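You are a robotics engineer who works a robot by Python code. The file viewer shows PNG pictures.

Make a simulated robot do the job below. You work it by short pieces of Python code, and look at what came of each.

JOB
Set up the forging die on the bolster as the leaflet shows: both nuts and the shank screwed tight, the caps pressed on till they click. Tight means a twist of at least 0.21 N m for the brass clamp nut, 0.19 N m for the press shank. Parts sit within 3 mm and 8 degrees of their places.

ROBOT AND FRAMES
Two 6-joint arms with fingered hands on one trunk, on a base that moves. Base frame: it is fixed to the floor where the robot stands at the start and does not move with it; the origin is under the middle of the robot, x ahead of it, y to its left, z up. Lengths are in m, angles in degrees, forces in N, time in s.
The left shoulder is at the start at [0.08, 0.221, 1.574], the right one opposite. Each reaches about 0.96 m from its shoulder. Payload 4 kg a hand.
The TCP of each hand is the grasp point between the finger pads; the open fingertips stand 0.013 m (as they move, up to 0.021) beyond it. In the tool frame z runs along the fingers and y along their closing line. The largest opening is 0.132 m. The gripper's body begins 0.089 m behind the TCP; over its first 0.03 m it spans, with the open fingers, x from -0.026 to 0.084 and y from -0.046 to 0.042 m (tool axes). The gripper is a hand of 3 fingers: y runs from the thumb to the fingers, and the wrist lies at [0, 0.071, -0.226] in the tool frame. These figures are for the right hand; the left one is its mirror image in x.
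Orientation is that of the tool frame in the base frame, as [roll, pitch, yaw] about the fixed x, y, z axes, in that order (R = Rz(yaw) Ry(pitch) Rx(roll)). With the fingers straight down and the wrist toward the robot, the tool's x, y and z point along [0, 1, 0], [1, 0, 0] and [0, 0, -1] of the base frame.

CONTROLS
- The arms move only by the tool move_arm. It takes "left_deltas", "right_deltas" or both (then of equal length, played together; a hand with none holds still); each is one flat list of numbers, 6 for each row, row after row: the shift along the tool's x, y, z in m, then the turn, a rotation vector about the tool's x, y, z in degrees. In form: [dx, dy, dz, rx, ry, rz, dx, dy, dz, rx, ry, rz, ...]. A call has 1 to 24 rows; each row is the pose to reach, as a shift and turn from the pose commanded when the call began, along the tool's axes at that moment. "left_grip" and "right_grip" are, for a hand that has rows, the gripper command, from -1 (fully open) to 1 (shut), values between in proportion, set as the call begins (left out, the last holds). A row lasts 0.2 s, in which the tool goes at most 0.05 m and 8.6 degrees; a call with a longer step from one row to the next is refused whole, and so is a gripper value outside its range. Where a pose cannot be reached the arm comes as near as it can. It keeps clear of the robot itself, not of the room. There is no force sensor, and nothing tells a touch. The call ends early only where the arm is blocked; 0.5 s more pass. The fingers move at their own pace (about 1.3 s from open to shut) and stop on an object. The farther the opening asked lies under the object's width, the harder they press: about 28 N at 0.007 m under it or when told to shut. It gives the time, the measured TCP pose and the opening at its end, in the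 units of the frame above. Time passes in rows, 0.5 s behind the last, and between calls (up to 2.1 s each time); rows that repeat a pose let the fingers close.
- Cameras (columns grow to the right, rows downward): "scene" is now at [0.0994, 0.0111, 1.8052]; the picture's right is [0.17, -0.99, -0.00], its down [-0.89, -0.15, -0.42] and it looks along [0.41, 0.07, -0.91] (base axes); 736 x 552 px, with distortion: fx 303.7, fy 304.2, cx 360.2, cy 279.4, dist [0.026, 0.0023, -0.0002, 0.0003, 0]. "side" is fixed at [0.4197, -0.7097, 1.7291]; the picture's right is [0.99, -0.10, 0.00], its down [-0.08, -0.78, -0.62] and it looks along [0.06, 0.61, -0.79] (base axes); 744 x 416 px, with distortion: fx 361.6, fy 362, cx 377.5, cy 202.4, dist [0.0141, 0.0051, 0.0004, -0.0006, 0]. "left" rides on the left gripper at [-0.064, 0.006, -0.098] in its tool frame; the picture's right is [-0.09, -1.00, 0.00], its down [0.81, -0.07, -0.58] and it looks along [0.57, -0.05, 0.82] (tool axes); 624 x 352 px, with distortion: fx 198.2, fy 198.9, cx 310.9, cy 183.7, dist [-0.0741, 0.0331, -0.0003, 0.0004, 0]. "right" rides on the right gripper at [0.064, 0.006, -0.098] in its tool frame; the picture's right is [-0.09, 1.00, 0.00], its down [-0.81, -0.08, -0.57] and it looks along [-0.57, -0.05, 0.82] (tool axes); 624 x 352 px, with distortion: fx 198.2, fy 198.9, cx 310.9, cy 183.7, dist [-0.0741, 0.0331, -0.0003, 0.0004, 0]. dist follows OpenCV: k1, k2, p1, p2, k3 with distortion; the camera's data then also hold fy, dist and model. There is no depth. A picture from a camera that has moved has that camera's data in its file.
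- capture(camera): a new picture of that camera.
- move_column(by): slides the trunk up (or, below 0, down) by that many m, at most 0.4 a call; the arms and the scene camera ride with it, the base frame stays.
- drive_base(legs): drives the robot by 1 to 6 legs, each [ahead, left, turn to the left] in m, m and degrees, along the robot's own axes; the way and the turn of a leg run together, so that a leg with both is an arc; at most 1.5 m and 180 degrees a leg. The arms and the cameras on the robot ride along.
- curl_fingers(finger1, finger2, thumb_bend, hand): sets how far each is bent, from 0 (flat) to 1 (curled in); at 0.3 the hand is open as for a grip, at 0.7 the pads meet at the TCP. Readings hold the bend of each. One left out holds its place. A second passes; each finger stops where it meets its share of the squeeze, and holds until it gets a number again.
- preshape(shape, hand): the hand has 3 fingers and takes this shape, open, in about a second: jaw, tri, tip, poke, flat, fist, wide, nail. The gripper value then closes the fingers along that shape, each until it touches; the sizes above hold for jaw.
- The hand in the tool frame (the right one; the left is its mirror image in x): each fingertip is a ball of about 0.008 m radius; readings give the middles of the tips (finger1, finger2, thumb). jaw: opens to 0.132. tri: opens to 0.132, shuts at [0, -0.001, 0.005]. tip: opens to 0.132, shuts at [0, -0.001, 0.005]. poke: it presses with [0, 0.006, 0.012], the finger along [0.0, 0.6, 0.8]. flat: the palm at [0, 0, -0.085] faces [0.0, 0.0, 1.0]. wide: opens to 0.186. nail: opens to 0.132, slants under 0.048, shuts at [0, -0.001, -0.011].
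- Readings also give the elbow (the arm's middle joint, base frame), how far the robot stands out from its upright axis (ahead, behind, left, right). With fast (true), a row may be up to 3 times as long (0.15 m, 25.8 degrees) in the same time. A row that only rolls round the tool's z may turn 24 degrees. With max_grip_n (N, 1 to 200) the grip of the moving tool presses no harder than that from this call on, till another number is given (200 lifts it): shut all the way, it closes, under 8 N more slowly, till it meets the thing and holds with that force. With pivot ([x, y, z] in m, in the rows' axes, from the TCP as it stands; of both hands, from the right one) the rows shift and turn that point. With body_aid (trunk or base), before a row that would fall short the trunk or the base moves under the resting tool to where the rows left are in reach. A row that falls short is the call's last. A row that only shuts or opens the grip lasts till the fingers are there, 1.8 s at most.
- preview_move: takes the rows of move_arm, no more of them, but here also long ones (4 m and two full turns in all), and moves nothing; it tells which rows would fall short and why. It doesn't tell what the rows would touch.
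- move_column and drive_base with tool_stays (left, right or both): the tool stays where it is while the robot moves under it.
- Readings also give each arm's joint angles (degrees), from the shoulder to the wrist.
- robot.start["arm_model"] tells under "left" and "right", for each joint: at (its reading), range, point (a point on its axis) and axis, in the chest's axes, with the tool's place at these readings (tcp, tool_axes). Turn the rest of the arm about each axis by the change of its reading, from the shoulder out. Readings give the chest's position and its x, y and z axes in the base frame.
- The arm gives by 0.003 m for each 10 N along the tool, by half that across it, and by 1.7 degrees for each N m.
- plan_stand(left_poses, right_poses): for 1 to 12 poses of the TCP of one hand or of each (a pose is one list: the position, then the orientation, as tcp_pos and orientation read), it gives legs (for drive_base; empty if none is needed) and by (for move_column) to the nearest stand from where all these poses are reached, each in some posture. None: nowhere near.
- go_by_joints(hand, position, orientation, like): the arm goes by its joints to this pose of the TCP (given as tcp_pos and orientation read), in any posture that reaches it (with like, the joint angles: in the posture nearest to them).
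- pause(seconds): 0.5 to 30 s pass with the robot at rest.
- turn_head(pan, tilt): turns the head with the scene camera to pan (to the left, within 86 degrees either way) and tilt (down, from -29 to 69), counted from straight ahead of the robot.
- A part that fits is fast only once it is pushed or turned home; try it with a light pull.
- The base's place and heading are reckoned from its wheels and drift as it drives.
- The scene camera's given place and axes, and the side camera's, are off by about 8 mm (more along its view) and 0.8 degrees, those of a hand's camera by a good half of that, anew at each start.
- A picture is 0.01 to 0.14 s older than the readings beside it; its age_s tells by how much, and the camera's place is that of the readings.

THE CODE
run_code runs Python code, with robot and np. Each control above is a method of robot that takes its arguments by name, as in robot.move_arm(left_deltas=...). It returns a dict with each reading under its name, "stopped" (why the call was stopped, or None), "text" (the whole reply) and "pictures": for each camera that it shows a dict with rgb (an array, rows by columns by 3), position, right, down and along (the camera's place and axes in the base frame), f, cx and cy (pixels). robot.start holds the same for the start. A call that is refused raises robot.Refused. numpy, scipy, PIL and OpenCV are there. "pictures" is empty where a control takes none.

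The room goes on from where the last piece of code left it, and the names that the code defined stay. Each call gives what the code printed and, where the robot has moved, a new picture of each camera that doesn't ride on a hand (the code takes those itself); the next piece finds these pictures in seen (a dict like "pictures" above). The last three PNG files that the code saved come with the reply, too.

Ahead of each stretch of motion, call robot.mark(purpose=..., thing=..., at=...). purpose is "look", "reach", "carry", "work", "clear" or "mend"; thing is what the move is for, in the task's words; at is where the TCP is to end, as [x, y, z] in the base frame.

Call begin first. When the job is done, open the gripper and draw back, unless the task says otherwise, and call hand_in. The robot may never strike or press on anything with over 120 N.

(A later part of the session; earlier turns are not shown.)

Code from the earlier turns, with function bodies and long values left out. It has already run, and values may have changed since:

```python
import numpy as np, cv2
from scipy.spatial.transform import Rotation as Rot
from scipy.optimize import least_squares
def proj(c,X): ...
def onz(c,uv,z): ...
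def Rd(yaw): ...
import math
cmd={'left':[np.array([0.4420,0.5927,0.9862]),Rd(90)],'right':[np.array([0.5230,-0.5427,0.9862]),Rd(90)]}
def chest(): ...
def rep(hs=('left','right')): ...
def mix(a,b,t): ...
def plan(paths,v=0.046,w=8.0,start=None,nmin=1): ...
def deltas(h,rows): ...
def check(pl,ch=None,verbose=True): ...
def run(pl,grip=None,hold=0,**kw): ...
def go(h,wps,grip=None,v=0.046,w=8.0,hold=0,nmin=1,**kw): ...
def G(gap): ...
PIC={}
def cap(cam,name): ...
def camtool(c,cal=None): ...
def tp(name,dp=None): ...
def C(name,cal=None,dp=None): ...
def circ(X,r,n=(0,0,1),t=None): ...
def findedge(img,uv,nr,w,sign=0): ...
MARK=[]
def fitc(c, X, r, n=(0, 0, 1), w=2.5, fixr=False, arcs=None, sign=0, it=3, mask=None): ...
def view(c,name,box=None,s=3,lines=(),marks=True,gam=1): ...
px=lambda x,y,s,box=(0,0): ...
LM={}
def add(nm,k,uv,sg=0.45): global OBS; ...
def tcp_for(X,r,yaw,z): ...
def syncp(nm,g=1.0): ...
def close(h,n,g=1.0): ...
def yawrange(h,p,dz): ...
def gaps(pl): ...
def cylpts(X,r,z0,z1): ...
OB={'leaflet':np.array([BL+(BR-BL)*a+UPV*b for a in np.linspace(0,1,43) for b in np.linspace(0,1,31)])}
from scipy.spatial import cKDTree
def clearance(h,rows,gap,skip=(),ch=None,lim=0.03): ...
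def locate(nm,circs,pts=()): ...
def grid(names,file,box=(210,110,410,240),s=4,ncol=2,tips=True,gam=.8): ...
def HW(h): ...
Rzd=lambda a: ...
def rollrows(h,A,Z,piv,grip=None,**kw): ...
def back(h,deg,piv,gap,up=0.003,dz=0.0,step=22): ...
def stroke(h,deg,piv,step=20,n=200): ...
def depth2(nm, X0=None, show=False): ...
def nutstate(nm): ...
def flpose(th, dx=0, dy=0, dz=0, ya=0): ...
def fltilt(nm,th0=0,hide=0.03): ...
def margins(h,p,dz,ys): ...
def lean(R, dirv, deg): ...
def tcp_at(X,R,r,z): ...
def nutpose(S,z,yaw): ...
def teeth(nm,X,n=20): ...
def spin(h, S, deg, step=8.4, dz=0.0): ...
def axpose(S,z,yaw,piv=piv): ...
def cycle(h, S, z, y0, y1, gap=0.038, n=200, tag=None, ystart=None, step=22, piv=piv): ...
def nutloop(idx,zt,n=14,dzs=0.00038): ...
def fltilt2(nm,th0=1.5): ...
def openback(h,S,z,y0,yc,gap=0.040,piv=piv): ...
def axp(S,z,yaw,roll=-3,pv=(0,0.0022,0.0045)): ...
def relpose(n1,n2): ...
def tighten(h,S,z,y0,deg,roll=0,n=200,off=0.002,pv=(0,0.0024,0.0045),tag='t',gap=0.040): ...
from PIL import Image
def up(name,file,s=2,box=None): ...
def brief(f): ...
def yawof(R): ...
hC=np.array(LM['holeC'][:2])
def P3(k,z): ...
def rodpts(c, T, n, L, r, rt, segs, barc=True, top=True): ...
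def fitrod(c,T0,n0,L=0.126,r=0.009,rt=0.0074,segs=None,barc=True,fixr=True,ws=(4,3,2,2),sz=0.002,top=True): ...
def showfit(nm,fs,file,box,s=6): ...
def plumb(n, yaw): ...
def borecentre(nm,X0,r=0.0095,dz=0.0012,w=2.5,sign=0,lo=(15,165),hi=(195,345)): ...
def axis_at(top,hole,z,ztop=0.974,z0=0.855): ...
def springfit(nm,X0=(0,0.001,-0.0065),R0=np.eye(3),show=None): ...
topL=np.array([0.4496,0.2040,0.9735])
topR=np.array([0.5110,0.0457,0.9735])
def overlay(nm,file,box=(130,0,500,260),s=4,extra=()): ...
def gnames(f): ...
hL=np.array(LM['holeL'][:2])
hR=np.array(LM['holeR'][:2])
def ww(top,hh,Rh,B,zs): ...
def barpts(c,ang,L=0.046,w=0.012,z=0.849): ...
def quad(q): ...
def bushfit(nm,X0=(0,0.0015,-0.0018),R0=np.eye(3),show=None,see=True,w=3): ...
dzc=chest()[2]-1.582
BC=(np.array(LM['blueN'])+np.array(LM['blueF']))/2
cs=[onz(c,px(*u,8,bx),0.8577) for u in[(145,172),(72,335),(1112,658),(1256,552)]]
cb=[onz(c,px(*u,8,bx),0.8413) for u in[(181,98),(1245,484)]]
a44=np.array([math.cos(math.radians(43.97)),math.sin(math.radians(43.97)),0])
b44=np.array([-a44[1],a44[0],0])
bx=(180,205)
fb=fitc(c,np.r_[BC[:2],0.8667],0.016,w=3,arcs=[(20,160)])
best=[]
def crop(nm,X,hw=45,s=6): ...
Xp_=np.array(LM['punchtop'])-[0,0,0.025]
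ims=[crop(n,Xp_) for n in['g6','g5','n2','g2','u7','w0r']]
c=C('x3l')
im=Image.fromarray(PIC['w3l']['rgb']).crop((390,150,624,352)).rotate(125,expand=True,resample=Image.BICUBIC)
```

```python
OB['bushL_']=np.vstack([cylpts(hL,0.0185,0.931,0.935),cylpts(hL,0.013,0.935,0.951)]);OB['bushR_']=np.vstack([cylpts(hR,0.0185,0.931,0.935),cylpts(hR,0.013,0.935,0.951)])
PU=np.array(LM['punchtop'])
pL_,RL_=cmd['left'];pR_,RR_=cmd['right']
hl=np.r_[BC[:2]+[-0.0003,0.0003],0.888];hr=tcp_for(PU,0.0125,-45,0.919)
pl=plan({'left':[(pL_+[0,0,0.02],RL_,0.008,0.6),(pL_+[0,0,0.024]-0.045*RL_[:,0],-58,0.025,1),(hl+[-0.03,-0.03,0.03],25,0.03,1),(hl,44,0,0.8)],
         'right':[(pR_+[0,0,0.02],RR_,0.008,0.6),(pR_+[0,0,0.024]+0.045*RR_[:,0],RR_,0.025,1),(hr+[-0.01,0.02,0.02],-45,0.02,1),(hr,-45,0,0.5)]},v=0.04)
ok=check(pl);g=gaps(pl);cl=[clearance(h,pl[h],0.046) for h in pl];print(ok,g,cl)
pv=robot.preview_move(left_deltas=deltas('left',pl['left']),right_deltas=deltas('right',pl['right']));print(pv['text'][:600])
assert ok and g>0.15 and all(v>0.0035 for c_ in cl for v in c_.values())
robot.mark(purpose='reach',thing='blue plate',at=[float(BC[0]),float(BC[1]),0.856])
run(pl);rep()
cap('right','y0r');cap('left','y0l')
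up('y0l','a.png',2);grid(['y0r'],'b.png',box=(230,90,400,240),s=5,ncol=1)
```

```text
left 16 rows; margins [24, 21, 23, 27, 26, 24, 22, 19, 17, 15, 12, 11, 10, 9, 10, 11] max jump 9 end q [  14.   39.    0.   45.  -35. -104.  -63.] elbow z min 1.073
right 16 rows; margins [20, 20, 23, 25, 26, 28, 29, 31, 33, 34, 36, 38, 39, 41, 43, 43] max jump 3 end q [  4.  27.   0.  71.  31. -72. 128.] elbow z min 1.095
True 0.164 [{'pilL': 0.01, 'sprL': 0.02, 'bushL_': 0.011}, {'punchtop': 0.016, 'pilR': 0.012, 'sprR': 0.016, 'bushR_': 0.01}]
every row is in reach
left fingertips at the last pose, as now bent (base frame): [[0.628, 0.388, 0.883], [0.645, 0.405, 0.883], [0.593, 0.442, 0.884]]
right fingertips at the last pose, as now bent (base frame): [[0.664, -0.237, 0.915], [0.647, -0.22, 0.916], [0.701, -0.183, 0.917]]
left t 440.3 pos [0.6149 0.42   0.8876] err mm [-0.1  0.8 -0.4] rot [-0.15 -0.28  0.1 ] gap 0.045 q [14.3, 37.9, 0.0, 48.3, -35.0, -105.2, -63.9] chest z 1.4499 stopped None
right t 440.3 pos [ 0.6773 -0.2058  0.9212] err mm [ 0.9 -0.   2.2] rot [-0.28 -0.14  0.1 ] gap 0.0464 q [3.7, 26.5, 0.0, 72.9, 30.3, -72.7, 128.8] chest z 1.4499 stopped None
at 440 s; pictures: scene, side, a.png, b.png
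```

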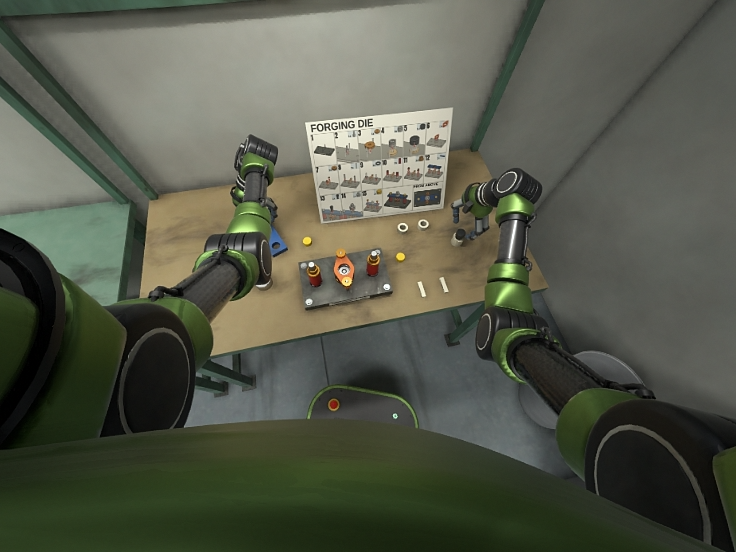

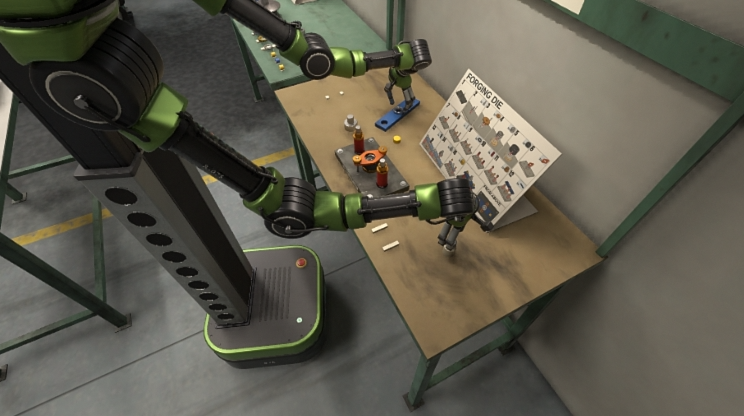

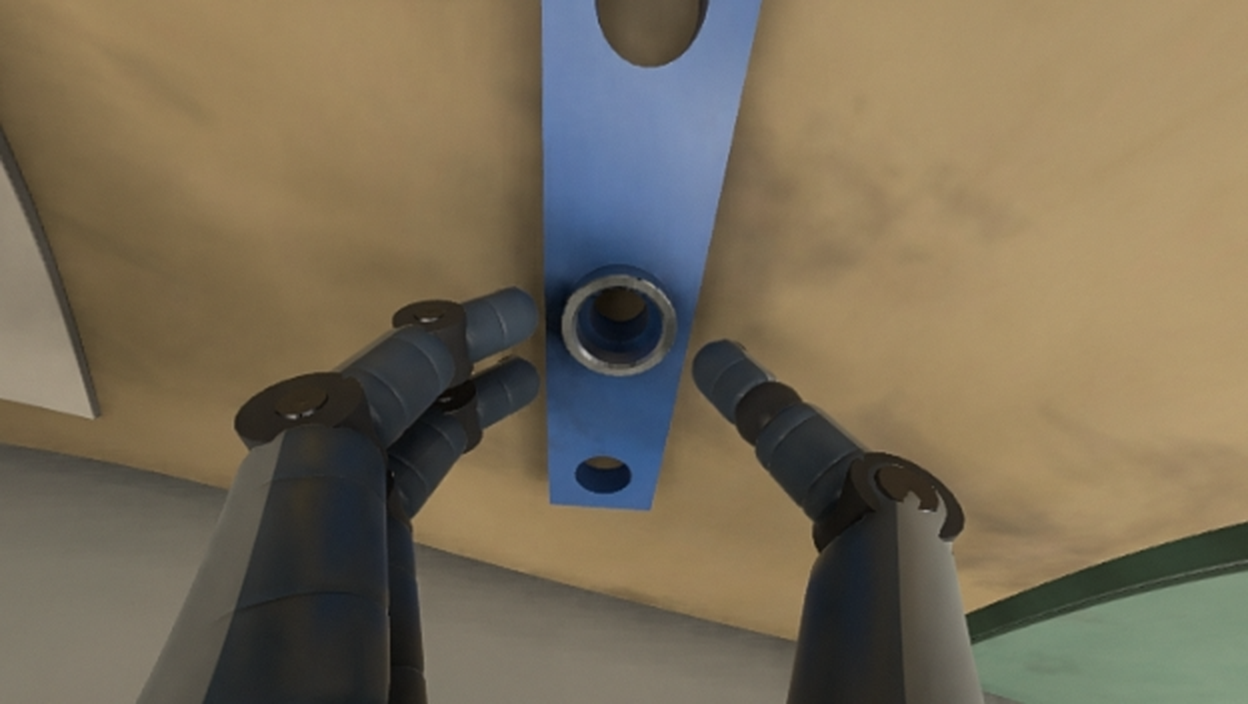

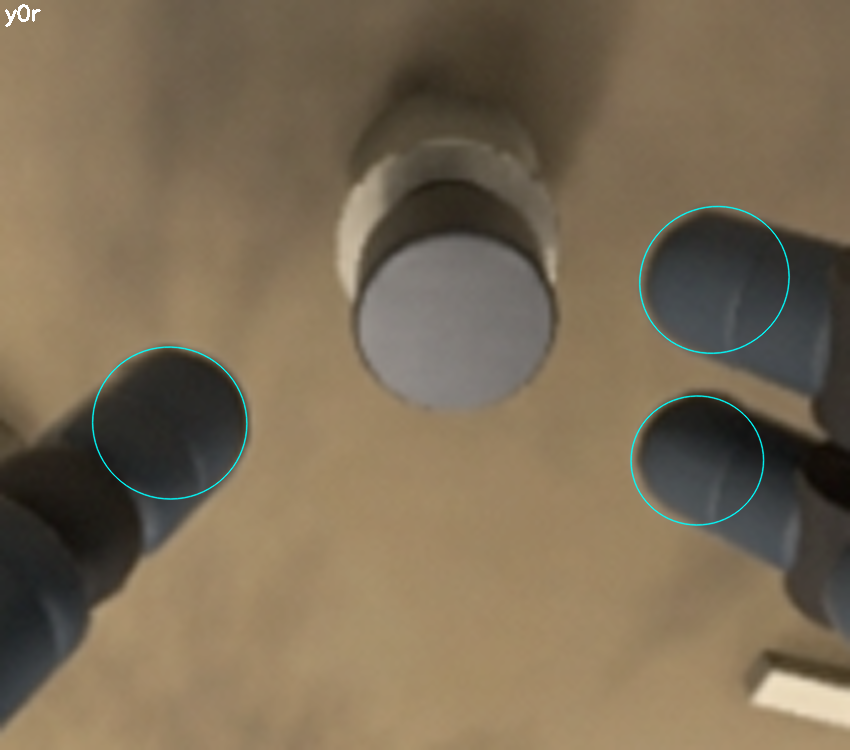

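```python
def fitedges(c,X0,R0,Pm,Nm,sp=0.003,st=0.05,ws=(4,3,2,1.5,1.5),mask=None,fs=0.35):
    X0=np.array(X0,float);sp=np.broadcast_to(sp,3);st=np.broadcast_to(st,3);x=np.zeros(6)
    un=lambda x:(X0+x[:3],Rot.from_rotvec(x[3:]).as_matrix()@R0)
    for w in ws:
        X,R=un(x);Pw=X+Pm@R.T;uv=proj(c,Pw)
        Tn=np.cross(Nm,[0,0,1.]) if Nm.shape[1]==3 else None
        tg=proj(c,Pw+0.0005*(Tn@R.T))-uv;nr=np.c_[tg[:,1],-tg[:,0]];nr/=np.linalg.norm(nr,axis=1)[:,None]
        ins=(uv[:,0]>6)&(uv[:,0]<c['rgb'].shape[1]-7)&(uv[:,1]>5)&(uv[:,1]<c['rgb'].shape[0]-6)
        if mask is not None: ins&=mask(uv)
        e,ok,s_=findedge(c['rgb'],uv[ins],nr[ins],w,0);Pi=Pm[ins][ok];e=e[ok];ni=nr[ins][ok]
        def f(x):
            X,R=un(x);return ((proj(c,X+Pi@R.T)-e)*ni).sum(1)
        def g(x):
            d=f(x)/fs;return np.r_[np.sign(d)*np.sqrt(np.log1p(d*d)),x[:3]/sp,x[3:]/st]
        x=least_squares(g,x,x_scale=[.001]*3+[.02]*3).x
    X,R=un(x)
    return dict(X=X,R=R,e=e,uv=proj(c,X+Pi@R.T),med=float(np.median(np.abs(f(x)))),n=len(e))
def cpts(o,r,a0=0,a1=360,n=36):
    t=np.radians(np.linspace(a0,a1,n,endpoint=False));N=np.c_[np.cos(t),np.sin(t),0*t];return np.array(o)+r*N,N
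def lpts(a,b,nrm,n=20): return np.linspace(a,b,n),np.tile(np.array(nrm,float),(n,1))
PW=0.0260
def platemodel(w=PW,xs=((-0.10,-0.025),(0.03,0.105)),boss=True):
    L_=[cpts([0.085,0,0],0.01335),cpts([-0.085,0,0],0.01335),lpts([0.11,-0.022,0],[0.11,0.022,0],[1,0,0],10)]
    for a,b in xs:
        for s in(1,-1): L_.append(lpts([a,s*w,0],[b,s*w,0],[0,s,0],22))
    if boss: L_.append(cpts([0,0,-0.009],0.0160,-80,80,14))
    return np.vstack([l[0] for l in L_]),np.vstack([l[1] for l in L_])
ct=camtool(PIC['y0l']);p,R=tp('y0l')
Pm,Nm=platemodel()
FP=fitedges(ct,R.T@(np.r_[BC[:2],0.8575]-p),R.T@Rd(43.97),Pm,Nm)
print(FP['X']*1e3,np.degrees(Rot.from_matrix(FP['R']).as_rotvec()),FP['med'],FP['n'],'world',p+R@FP['X'],yawof(R@FP['R'])+90,np.degrees((R@FP['R'])[:2,2]))
showfit('y0l',[FP],'a.png',(240,0,400,270),4)
up('y0l','c.png',12,(270,122,350,198))
c=C('y0r');MARK.clear();fp=fitc(c,onz(c,(321,154),0.8945),0.0125,w=3);p2,R2=tp('y0r');print(fp['X'],fp['r'],fp['med'],R2.T@(fp['X']-p2)*1e3)
view(c,'b.png',box=(285,100,355,180),s=10,gam=0.7,lines=[proj(c,circ(np.r_[fp['X'][:2],z],r)) for z,r in((0.8415,0.0165),(0.868,0.0165),(0.878,0.013))]);MARK.clear()
```

```text
[-0.2035 -0.5991 31.685 ] [ 0.2033 -0.0931  0.0197] 0.10225590649185168 145 world [0.6143 0.4196 0.8563] 44.085340872436646 [ 0.0521 -0.0943]
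[ 0.6731 -0.2067  0.8945] 0.013456474048501213 0.28899490862641564 [-2.2311  3.1843 26.7827]
at 440 s; pictures: a.png, c.png, b.png
```

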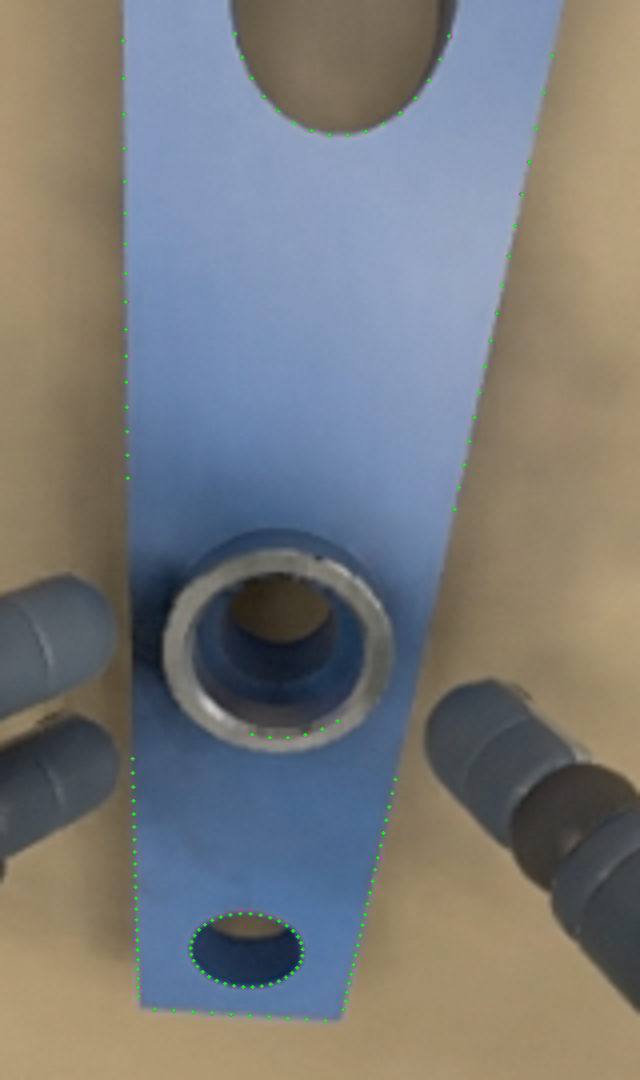

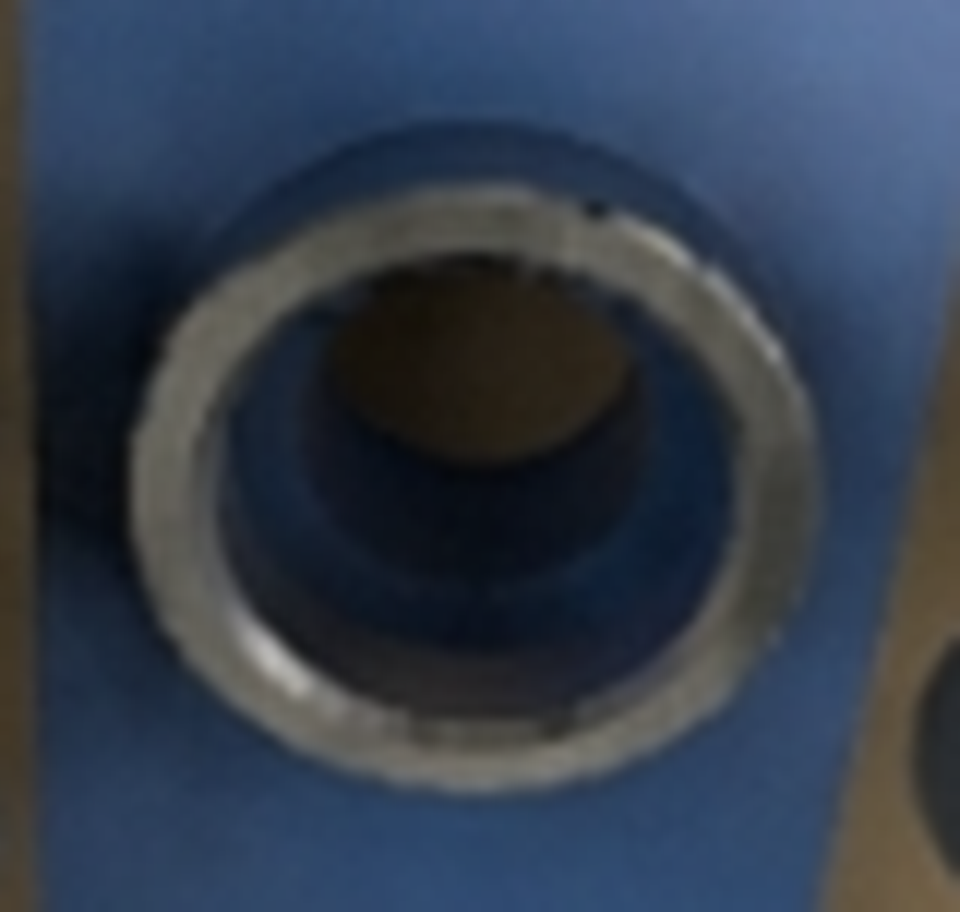

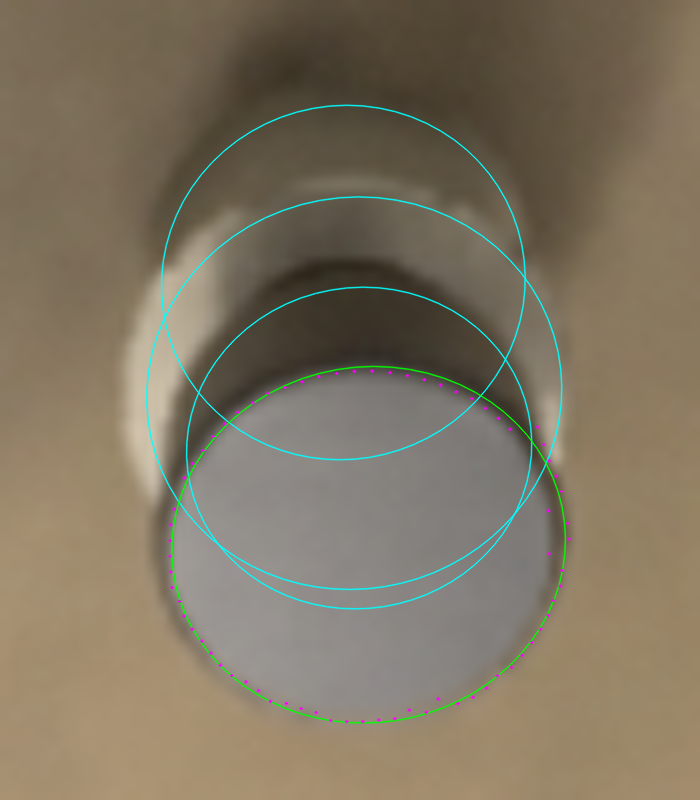

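```python
syncp('y0l')
p0,R=cmd['left']
Xc=p0+R@FP['X'];yw=yawof(R@FP['R'])+90
g_=Xc+[0,0,-0.0016]+Rd(yw)@[0,0.0003,0]
go('left',[(g_+[0,0,0.02],yw,0.004,0.7),(g_,yw,0,1)],v=0.012,grip=G(0.068));HW('left')
close('left',22);HW('left')
cap('left','y1l')
Pm,Nm=platemodel(xs=((-0.10,-0.03),(0.045,0.105)),boss=False)
FP1=fitedges(camtool(PIC['y1l']),[0,0,-0.0016],np.eye(3),Pm,Nm)
def pp(F): print('plate in hand',(F['X']*1e3).round(1),np.degrees(Rot.from_matrix(F['R']).as_rotvec()).round(2),round(F['med'],2),F['n'])
pp(FP1);showfit('y1l',[FP1],'a.png',(200,0,420,290),4)
```

```text
left t 442.2 pos [0.6157 0.4187 0.8542] err mm [ 1.2 -0.7 -0.5] rot [0.14 0.14 0.11] gap 0.0673 q [14.1, 40.4, 0.0, 38.1, -34.5, -99.2, -59.2] chest z 1.4499 stopped None
left tips above bench [8.7 8.4 9.9] y [ 40.9  41.5 -42.9] gap 0.0673
left t 443.9 pos [0.6154 0.4189 0.854 ] err mm [ 0.9 -0.5 -0.7] rot [0.   0.   0.01] gap 0.0465 q [14.2, 40.3, 0.0, 38.2, -34.4, -99.2, -59.3] chest z 1.4499 stopped None
tips [[-0.0126, 0.0319, 0.0055], [0.0116, 0.0318, 0.0046], [-0.0002, -0.0318, 0.004]] [0.56, 0.56, 0.56]
left tips above bench [7.5 8.4 9. ] y [ 31.9  31.8 -31.8] gap 0.0465
plate in hand [ 0.4  0.1 -1.6] [ 0.09 -0.02  0.2 ] 0.11 132
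at 444 s; pictures: scene, side, a.png
```

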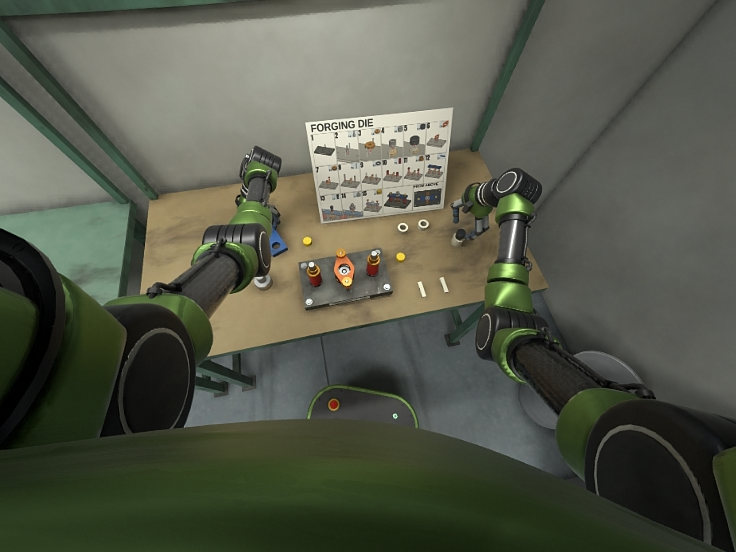

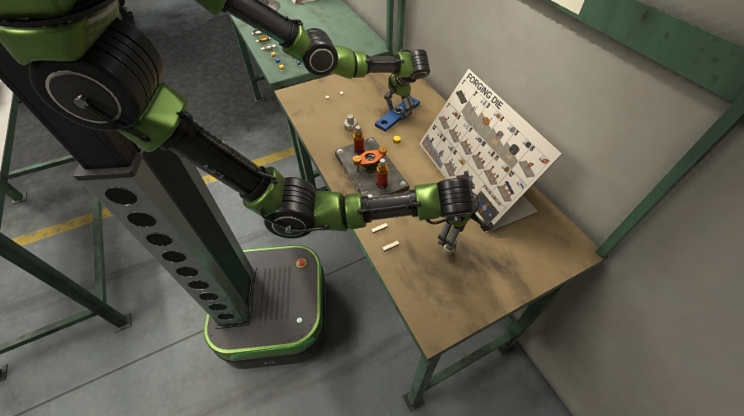

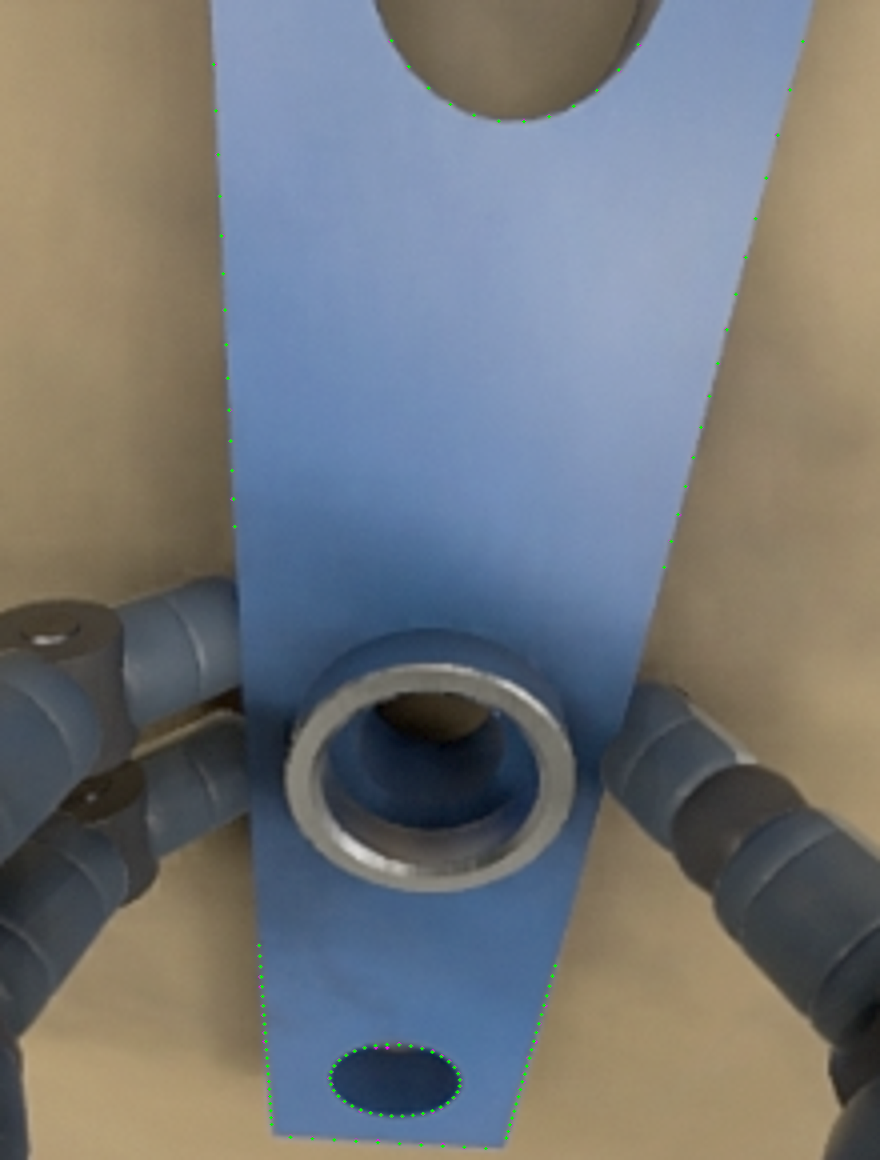

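```python
p0,R=cmd['left']
robot.mark(purpose='carry',thing='blue plate',at=[float(hC[0]),float(hC[1]),0.949])
run({'left':[(p0+[0,0,z],R) for z in(0.002,0.006,0.012,0.020)]});rep(('left',));HW('left')
cap('left','y2l')
FP2=fitedges(camtool(PIC['y2l']),FP1['X'],FP1['R'],Pm,Nm,ws=(6,4,3,2,1.5));pp(FP2);showfit('y2l',[FP2],'a.png',(200,0,420,290),4)
```

```text
left t 445.2 pos [0.615  0.4188 0.8731] err mm [ 0.5 -0.6 -1.6] rot [-0.07  0.07  0.01] gap 0.0464 q [14.1, 38.2, 0.0, 45.5, -35.1, -103.5, -62.2] chest z 1.4492 stopped None
left tips above bench [27.4 27.5 28.1] y [ 31.2  31.8 -31.8] gap 0.0464
plate in hand [ 0.5  0.2 -0.9] [ 0.18 -0.3   0.18] 0.09 132
at 445 s; pictures: scene, side, a.png
```

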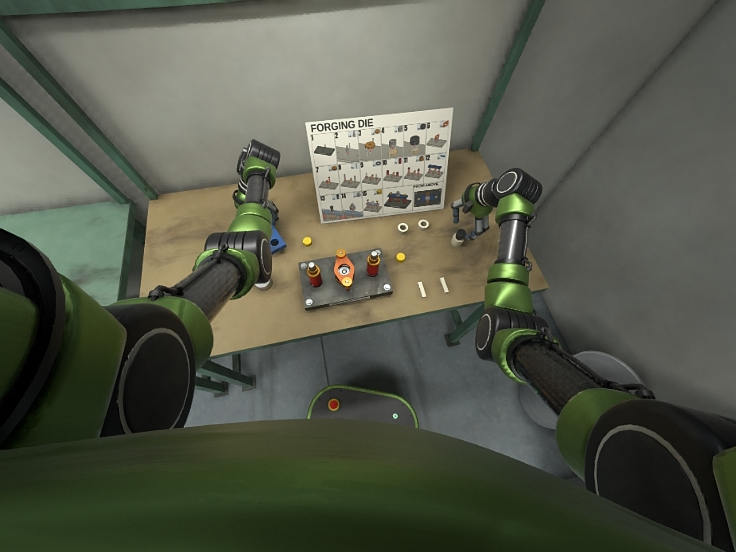

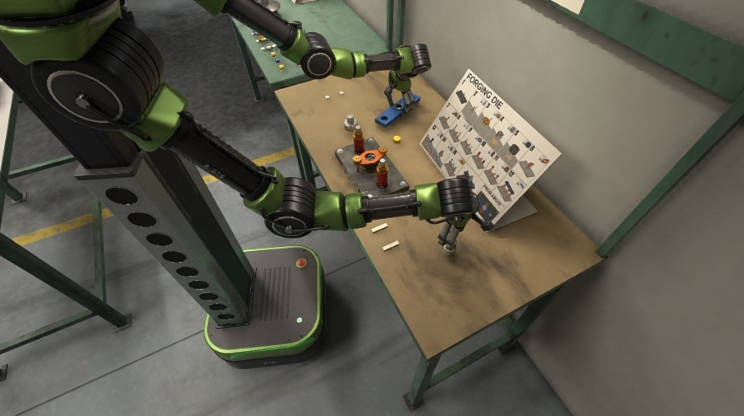

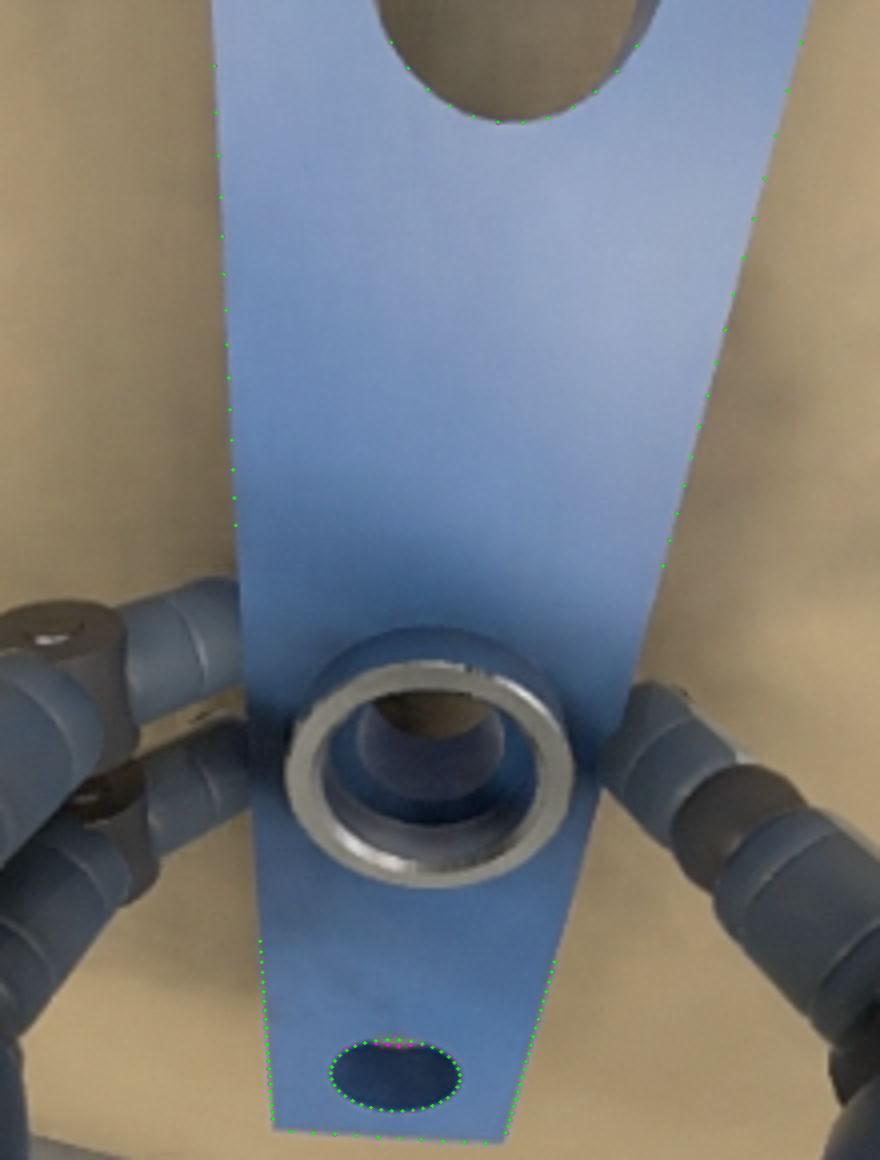

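```python
cap('left','y2m');pp(fitedges(camtool(PIC['y2m']),FP2['X'],FP2['R'],Pm,Nm))
ypl=math.degrees(math.atan2(*(hR-hL)[::-1]));Cc=(hL+hR)/2;print(ypl,Cc)
def handfor(F,Xt_,yaw):
    Rh=Rd(yaw)@F['R'].T;return np.array(Xt_)-Rh@F['X'],Rh
ph,Rh=handfor(FP2,np.r_[Cc,0.9975],ypl)
p0,R=cmd['left']
w=[(p0+[-0.015,-0.01,0.05],20,0.03,1),(np.array([0.545,0.33,1.005]),-28,0.06,1),(ph+[0.008,0.035,0.012],-64,0.025,1),(ph,Rh,0,0.55)]
pl=plan({'left':w},v=0.026,w=6);ok=check(pl)
PLp=np.array([[x,y,z] for x in np.linspace(-.11,.11,45) for y in np.linspace(-.026,.026,9) for z in(0,0.016)])
def partclear(rows,Pp_,skip=(),lim=0.04):
    rr=[(tuple(cmd['left']))]*0+list(rows);S_=[]
    for a,b in zip(rr[:-1],rr[1:]):
        for t in(0,.33,.66): 
            p_,R_=mix(a,b,t);S_.append(p_+Pp_@R_.T)
    S_.append(rr[-1][0]+Pp_@rr[-1][1].T);S_=np.vstack(S_);o={}
    for k,Pn in OB.items():
        if k in skip: continue
        d=cKDTree(Pn).query(S_)[0].min()
        if d<lim:o[k]=round(float(d),3)
    return o
print(ok,partclear(pl['left'],PLp+FP2['X']),clearance('left',pl['left'],0.048),gaps({**pl,'right':[tuple(cmd['right'])]*len(pl['left'])}))
print(np.array([np.r_[p_,yawof(R_)+90] for p_,R_ in pl['left']]).round(3))
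```

```text
plate in hand [ 0.5  0.2 -0.9] [ 0.11 -0.3   0.18] 0.09 132
-68.61862384641547 [0.4804 0.1245]
left 23 rows; margins [12, 12, 12, 13, 14, 15, 16, 17, 18, 19, 20, 20, 21, 21, 22, 22, 23, 23, 24, 24, 25, 25, 26] max jump 7 end q [ -20.    1.    0.  121.  -25.  -89. -145.] elbow z min 1.075
True {'pilL': 0.006, 'pilR': 0.007, 'bushL_': 0.03, 'bushR_': 0.031} {'pilL': 0.022} 0.352
[[  0.613   0.418   0.881  40.902]
 [  0.609   0.416   0.893  35.115]
 [  0.605   0.413   0.905  29.327]
 [  0.601   0.409   0.917  23.54 ]
 [  0.596   0.403   0.928  17.752]
 [  0.59    0.396   0.938  11.965]
 [  0.584   0.387   0.948   6.177]
 [  0.577   0.377   0.957   0.39 ]
 [  0.571   0.367   0.967  -5.398]
 [  0.564   0.357   0.976 -11.185]
 [  0.557   0.345   0.985 -16.973]
 [  0.55    0.332   0.993 -22.76 ]
 [  0.542   0.316   0.999 -28.548]
 [  0.535   0.297   1.004 -34.335]
 [  0.526   0.274   1.006 -39.914]
 [  0.518   0.25    1.007 -44.956]
 [  0.51    0.226   1.007 -49.995]
 [  0.502   0.202   1.008 -55.033]
 [  0.495   0.179   1.008 -60.021]
 [  0.489   0.159   1.007 -63.795]
 [  0.485   0.144   1.003 -66.091]
 [  0.482   0.131   0.999 -67.71 ]
 [  0.48    0.125   0.997 -68.437]]
at 445 s; pictures: none, as the robot has not moved
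```

```python
w=[(p0+[-0.015,-0.01,0.055],20,0.03,1),(np.array([0.548,0.335,1.014]),-28,0.06,1),(ph+[0.008,0.035,0.013],-64,0.025,1),(ph,Rh,0,0.55)]
pl=plan({'left':w},v=0.026,w=6);assert check(pl)
print(partclear(pl['left'][:-3],PLp+FP2['X']))
run(pl);rep(('left',));HW('left')
cap('left','y3l')
FP3=fitedges(camtool(PIC['y3l']),FP2['X'],FP2['R'],Pm,Nm,ws=(4,3,2,1.5));pp(FP3)
overlay('y3l','a.png',box=(110,0,510,300),s=4,extra=[circ(topL,0.0074),circ(topR,0.0074),circ(np.r_[hL,0.951],0.013),circ(np.r_[hR,0.951],0.013),circ(np.r_[hR,0.935],0.0185)])
```

```text
left 23 rows; margins [12, 11, 12, 12, 13, 14, 15, 16, 17, 18, 19, 20, 20, 21, 21, 22, 22, 23, 23, 24, 25, 25, 26] max jump 7 end q [ -20.    1.    0.  121.  -25.  -89. -145.] elbow z min 1.075
{'pilL': 0.017, 'pilR': 0.018}
left t 450.4 pos [0.4804 0.1236 0.9964] err mm [ 0.  -1.4 -0.2] rot [ 0.29  0.36 -0.16] gap 0.0464 q [-20.2, 0.9, 0.0, 121.1, -25.1, -90.1, -145.7] chest z 1.4496 stopped None
left tips above bench [150.9 151.  151.2] y [ 31.2  31.8 -31.8] gap 0.0464
plate in hand [ 0.7  0.2 -0. ] [ 0.35 -1.06  0.14] 0.13 131
at 450 s; pictures: scene, side, a.png
```

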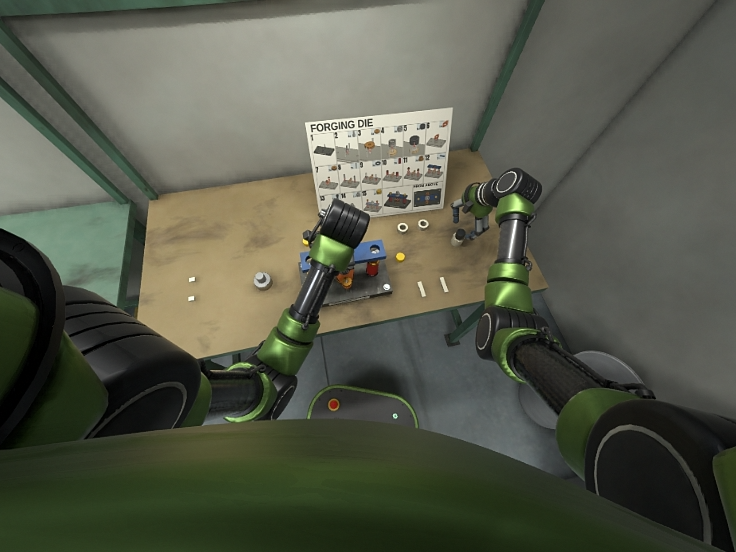

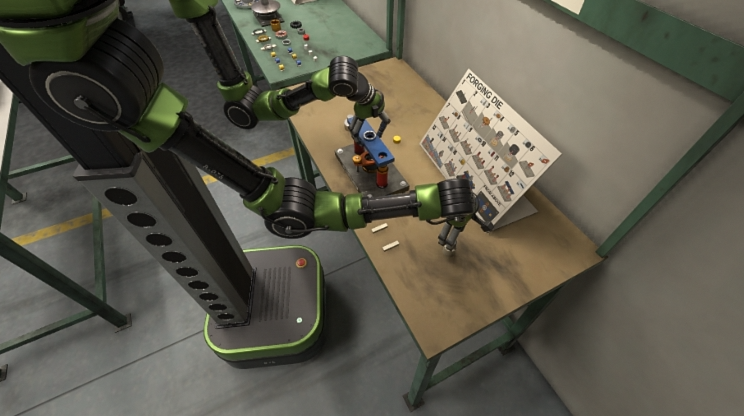

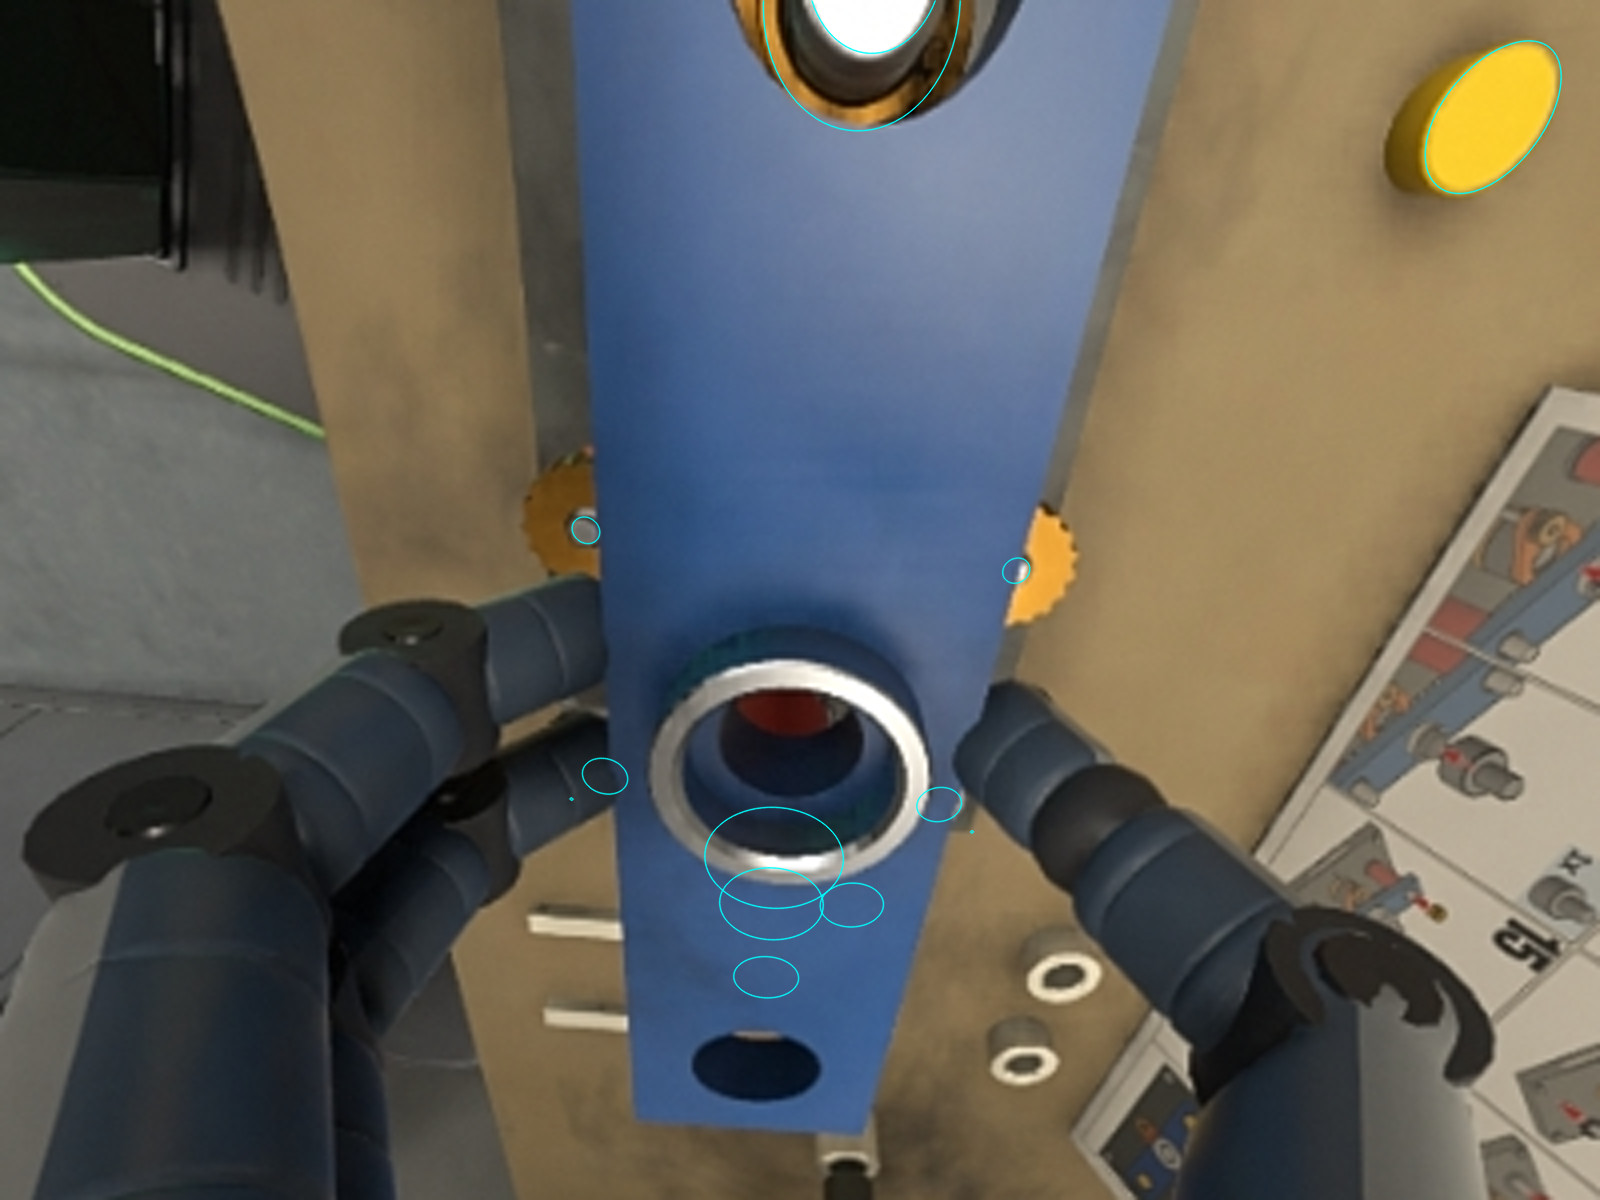

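```python
bx=(110,0)
add('y3l','cFR',px(972,831,4,bx),0.6)
locate('y3l',['capL','studNtop'])
p,R=tp('y3l');Xw_=p+R@FP3['X'];Rw=R@FP3['R']
for s,top in((-1,topL),(1,topR)): print('hole-top mm',((Xw_+Rw@[s*0.085,0,0.016]-top)*1e3).round(1))
syncp('y3l')
ph,Rh=handfor(FP3,np.r_[Cc,0.992],ypl)
pe,_=handfor(FP3,np.r_[Cc,0.951+0.016+0.0045],ypl)
go('left',[(ph,Rh,0,0.5),(pe,Rh,0,1)],v=0.009)
cap('left','y4l')
FP4=fitedges(camtool(PIC['y4l']),FP3['X'],FP3['R'],Pm,Nm,ws=(3,2,1.5));pp(FP4)
overlay('y4l','a.png',box=(110,0,510,300),s=4,extra=[circ(topL,0.0074),circ(topR,0.0074),circ(np.r_[hL,0.951],0.013)])
cap('right','y4r');up('y4r','b.png',2)
```

```text
y3l capL d mm [-0.7 -0.5] r 13.35 med 0.05 n 72
y3l studNtop d mm [-0.3 -0.4] r 2.87 med 0.13 n 72
tp-cmd mm [ 0.  -1.7  0.1] [ 0.26  0.31 -0.23]
hole-top mm [ 0.  -1.8  8.9]
hole-top mm [ 0.1 -2.   5.6]
left t 452.0 pos [0.4796 0.1262 0.9714] err mm [-0.7  1.  -0.1] rot [ 0.15 -0.21  0.38] gap 0.0464 q [-19.7, -1.3, 0.0, 118.9, -24.6, -85.4, -143.2] chest z 1.4496 stopped None
plate in hand [0.6 0.2 0.1] [ 0.51 -1.04  0.15] 0.1 132
at 452 s; pictures: scene, side, a.png, b.png
```

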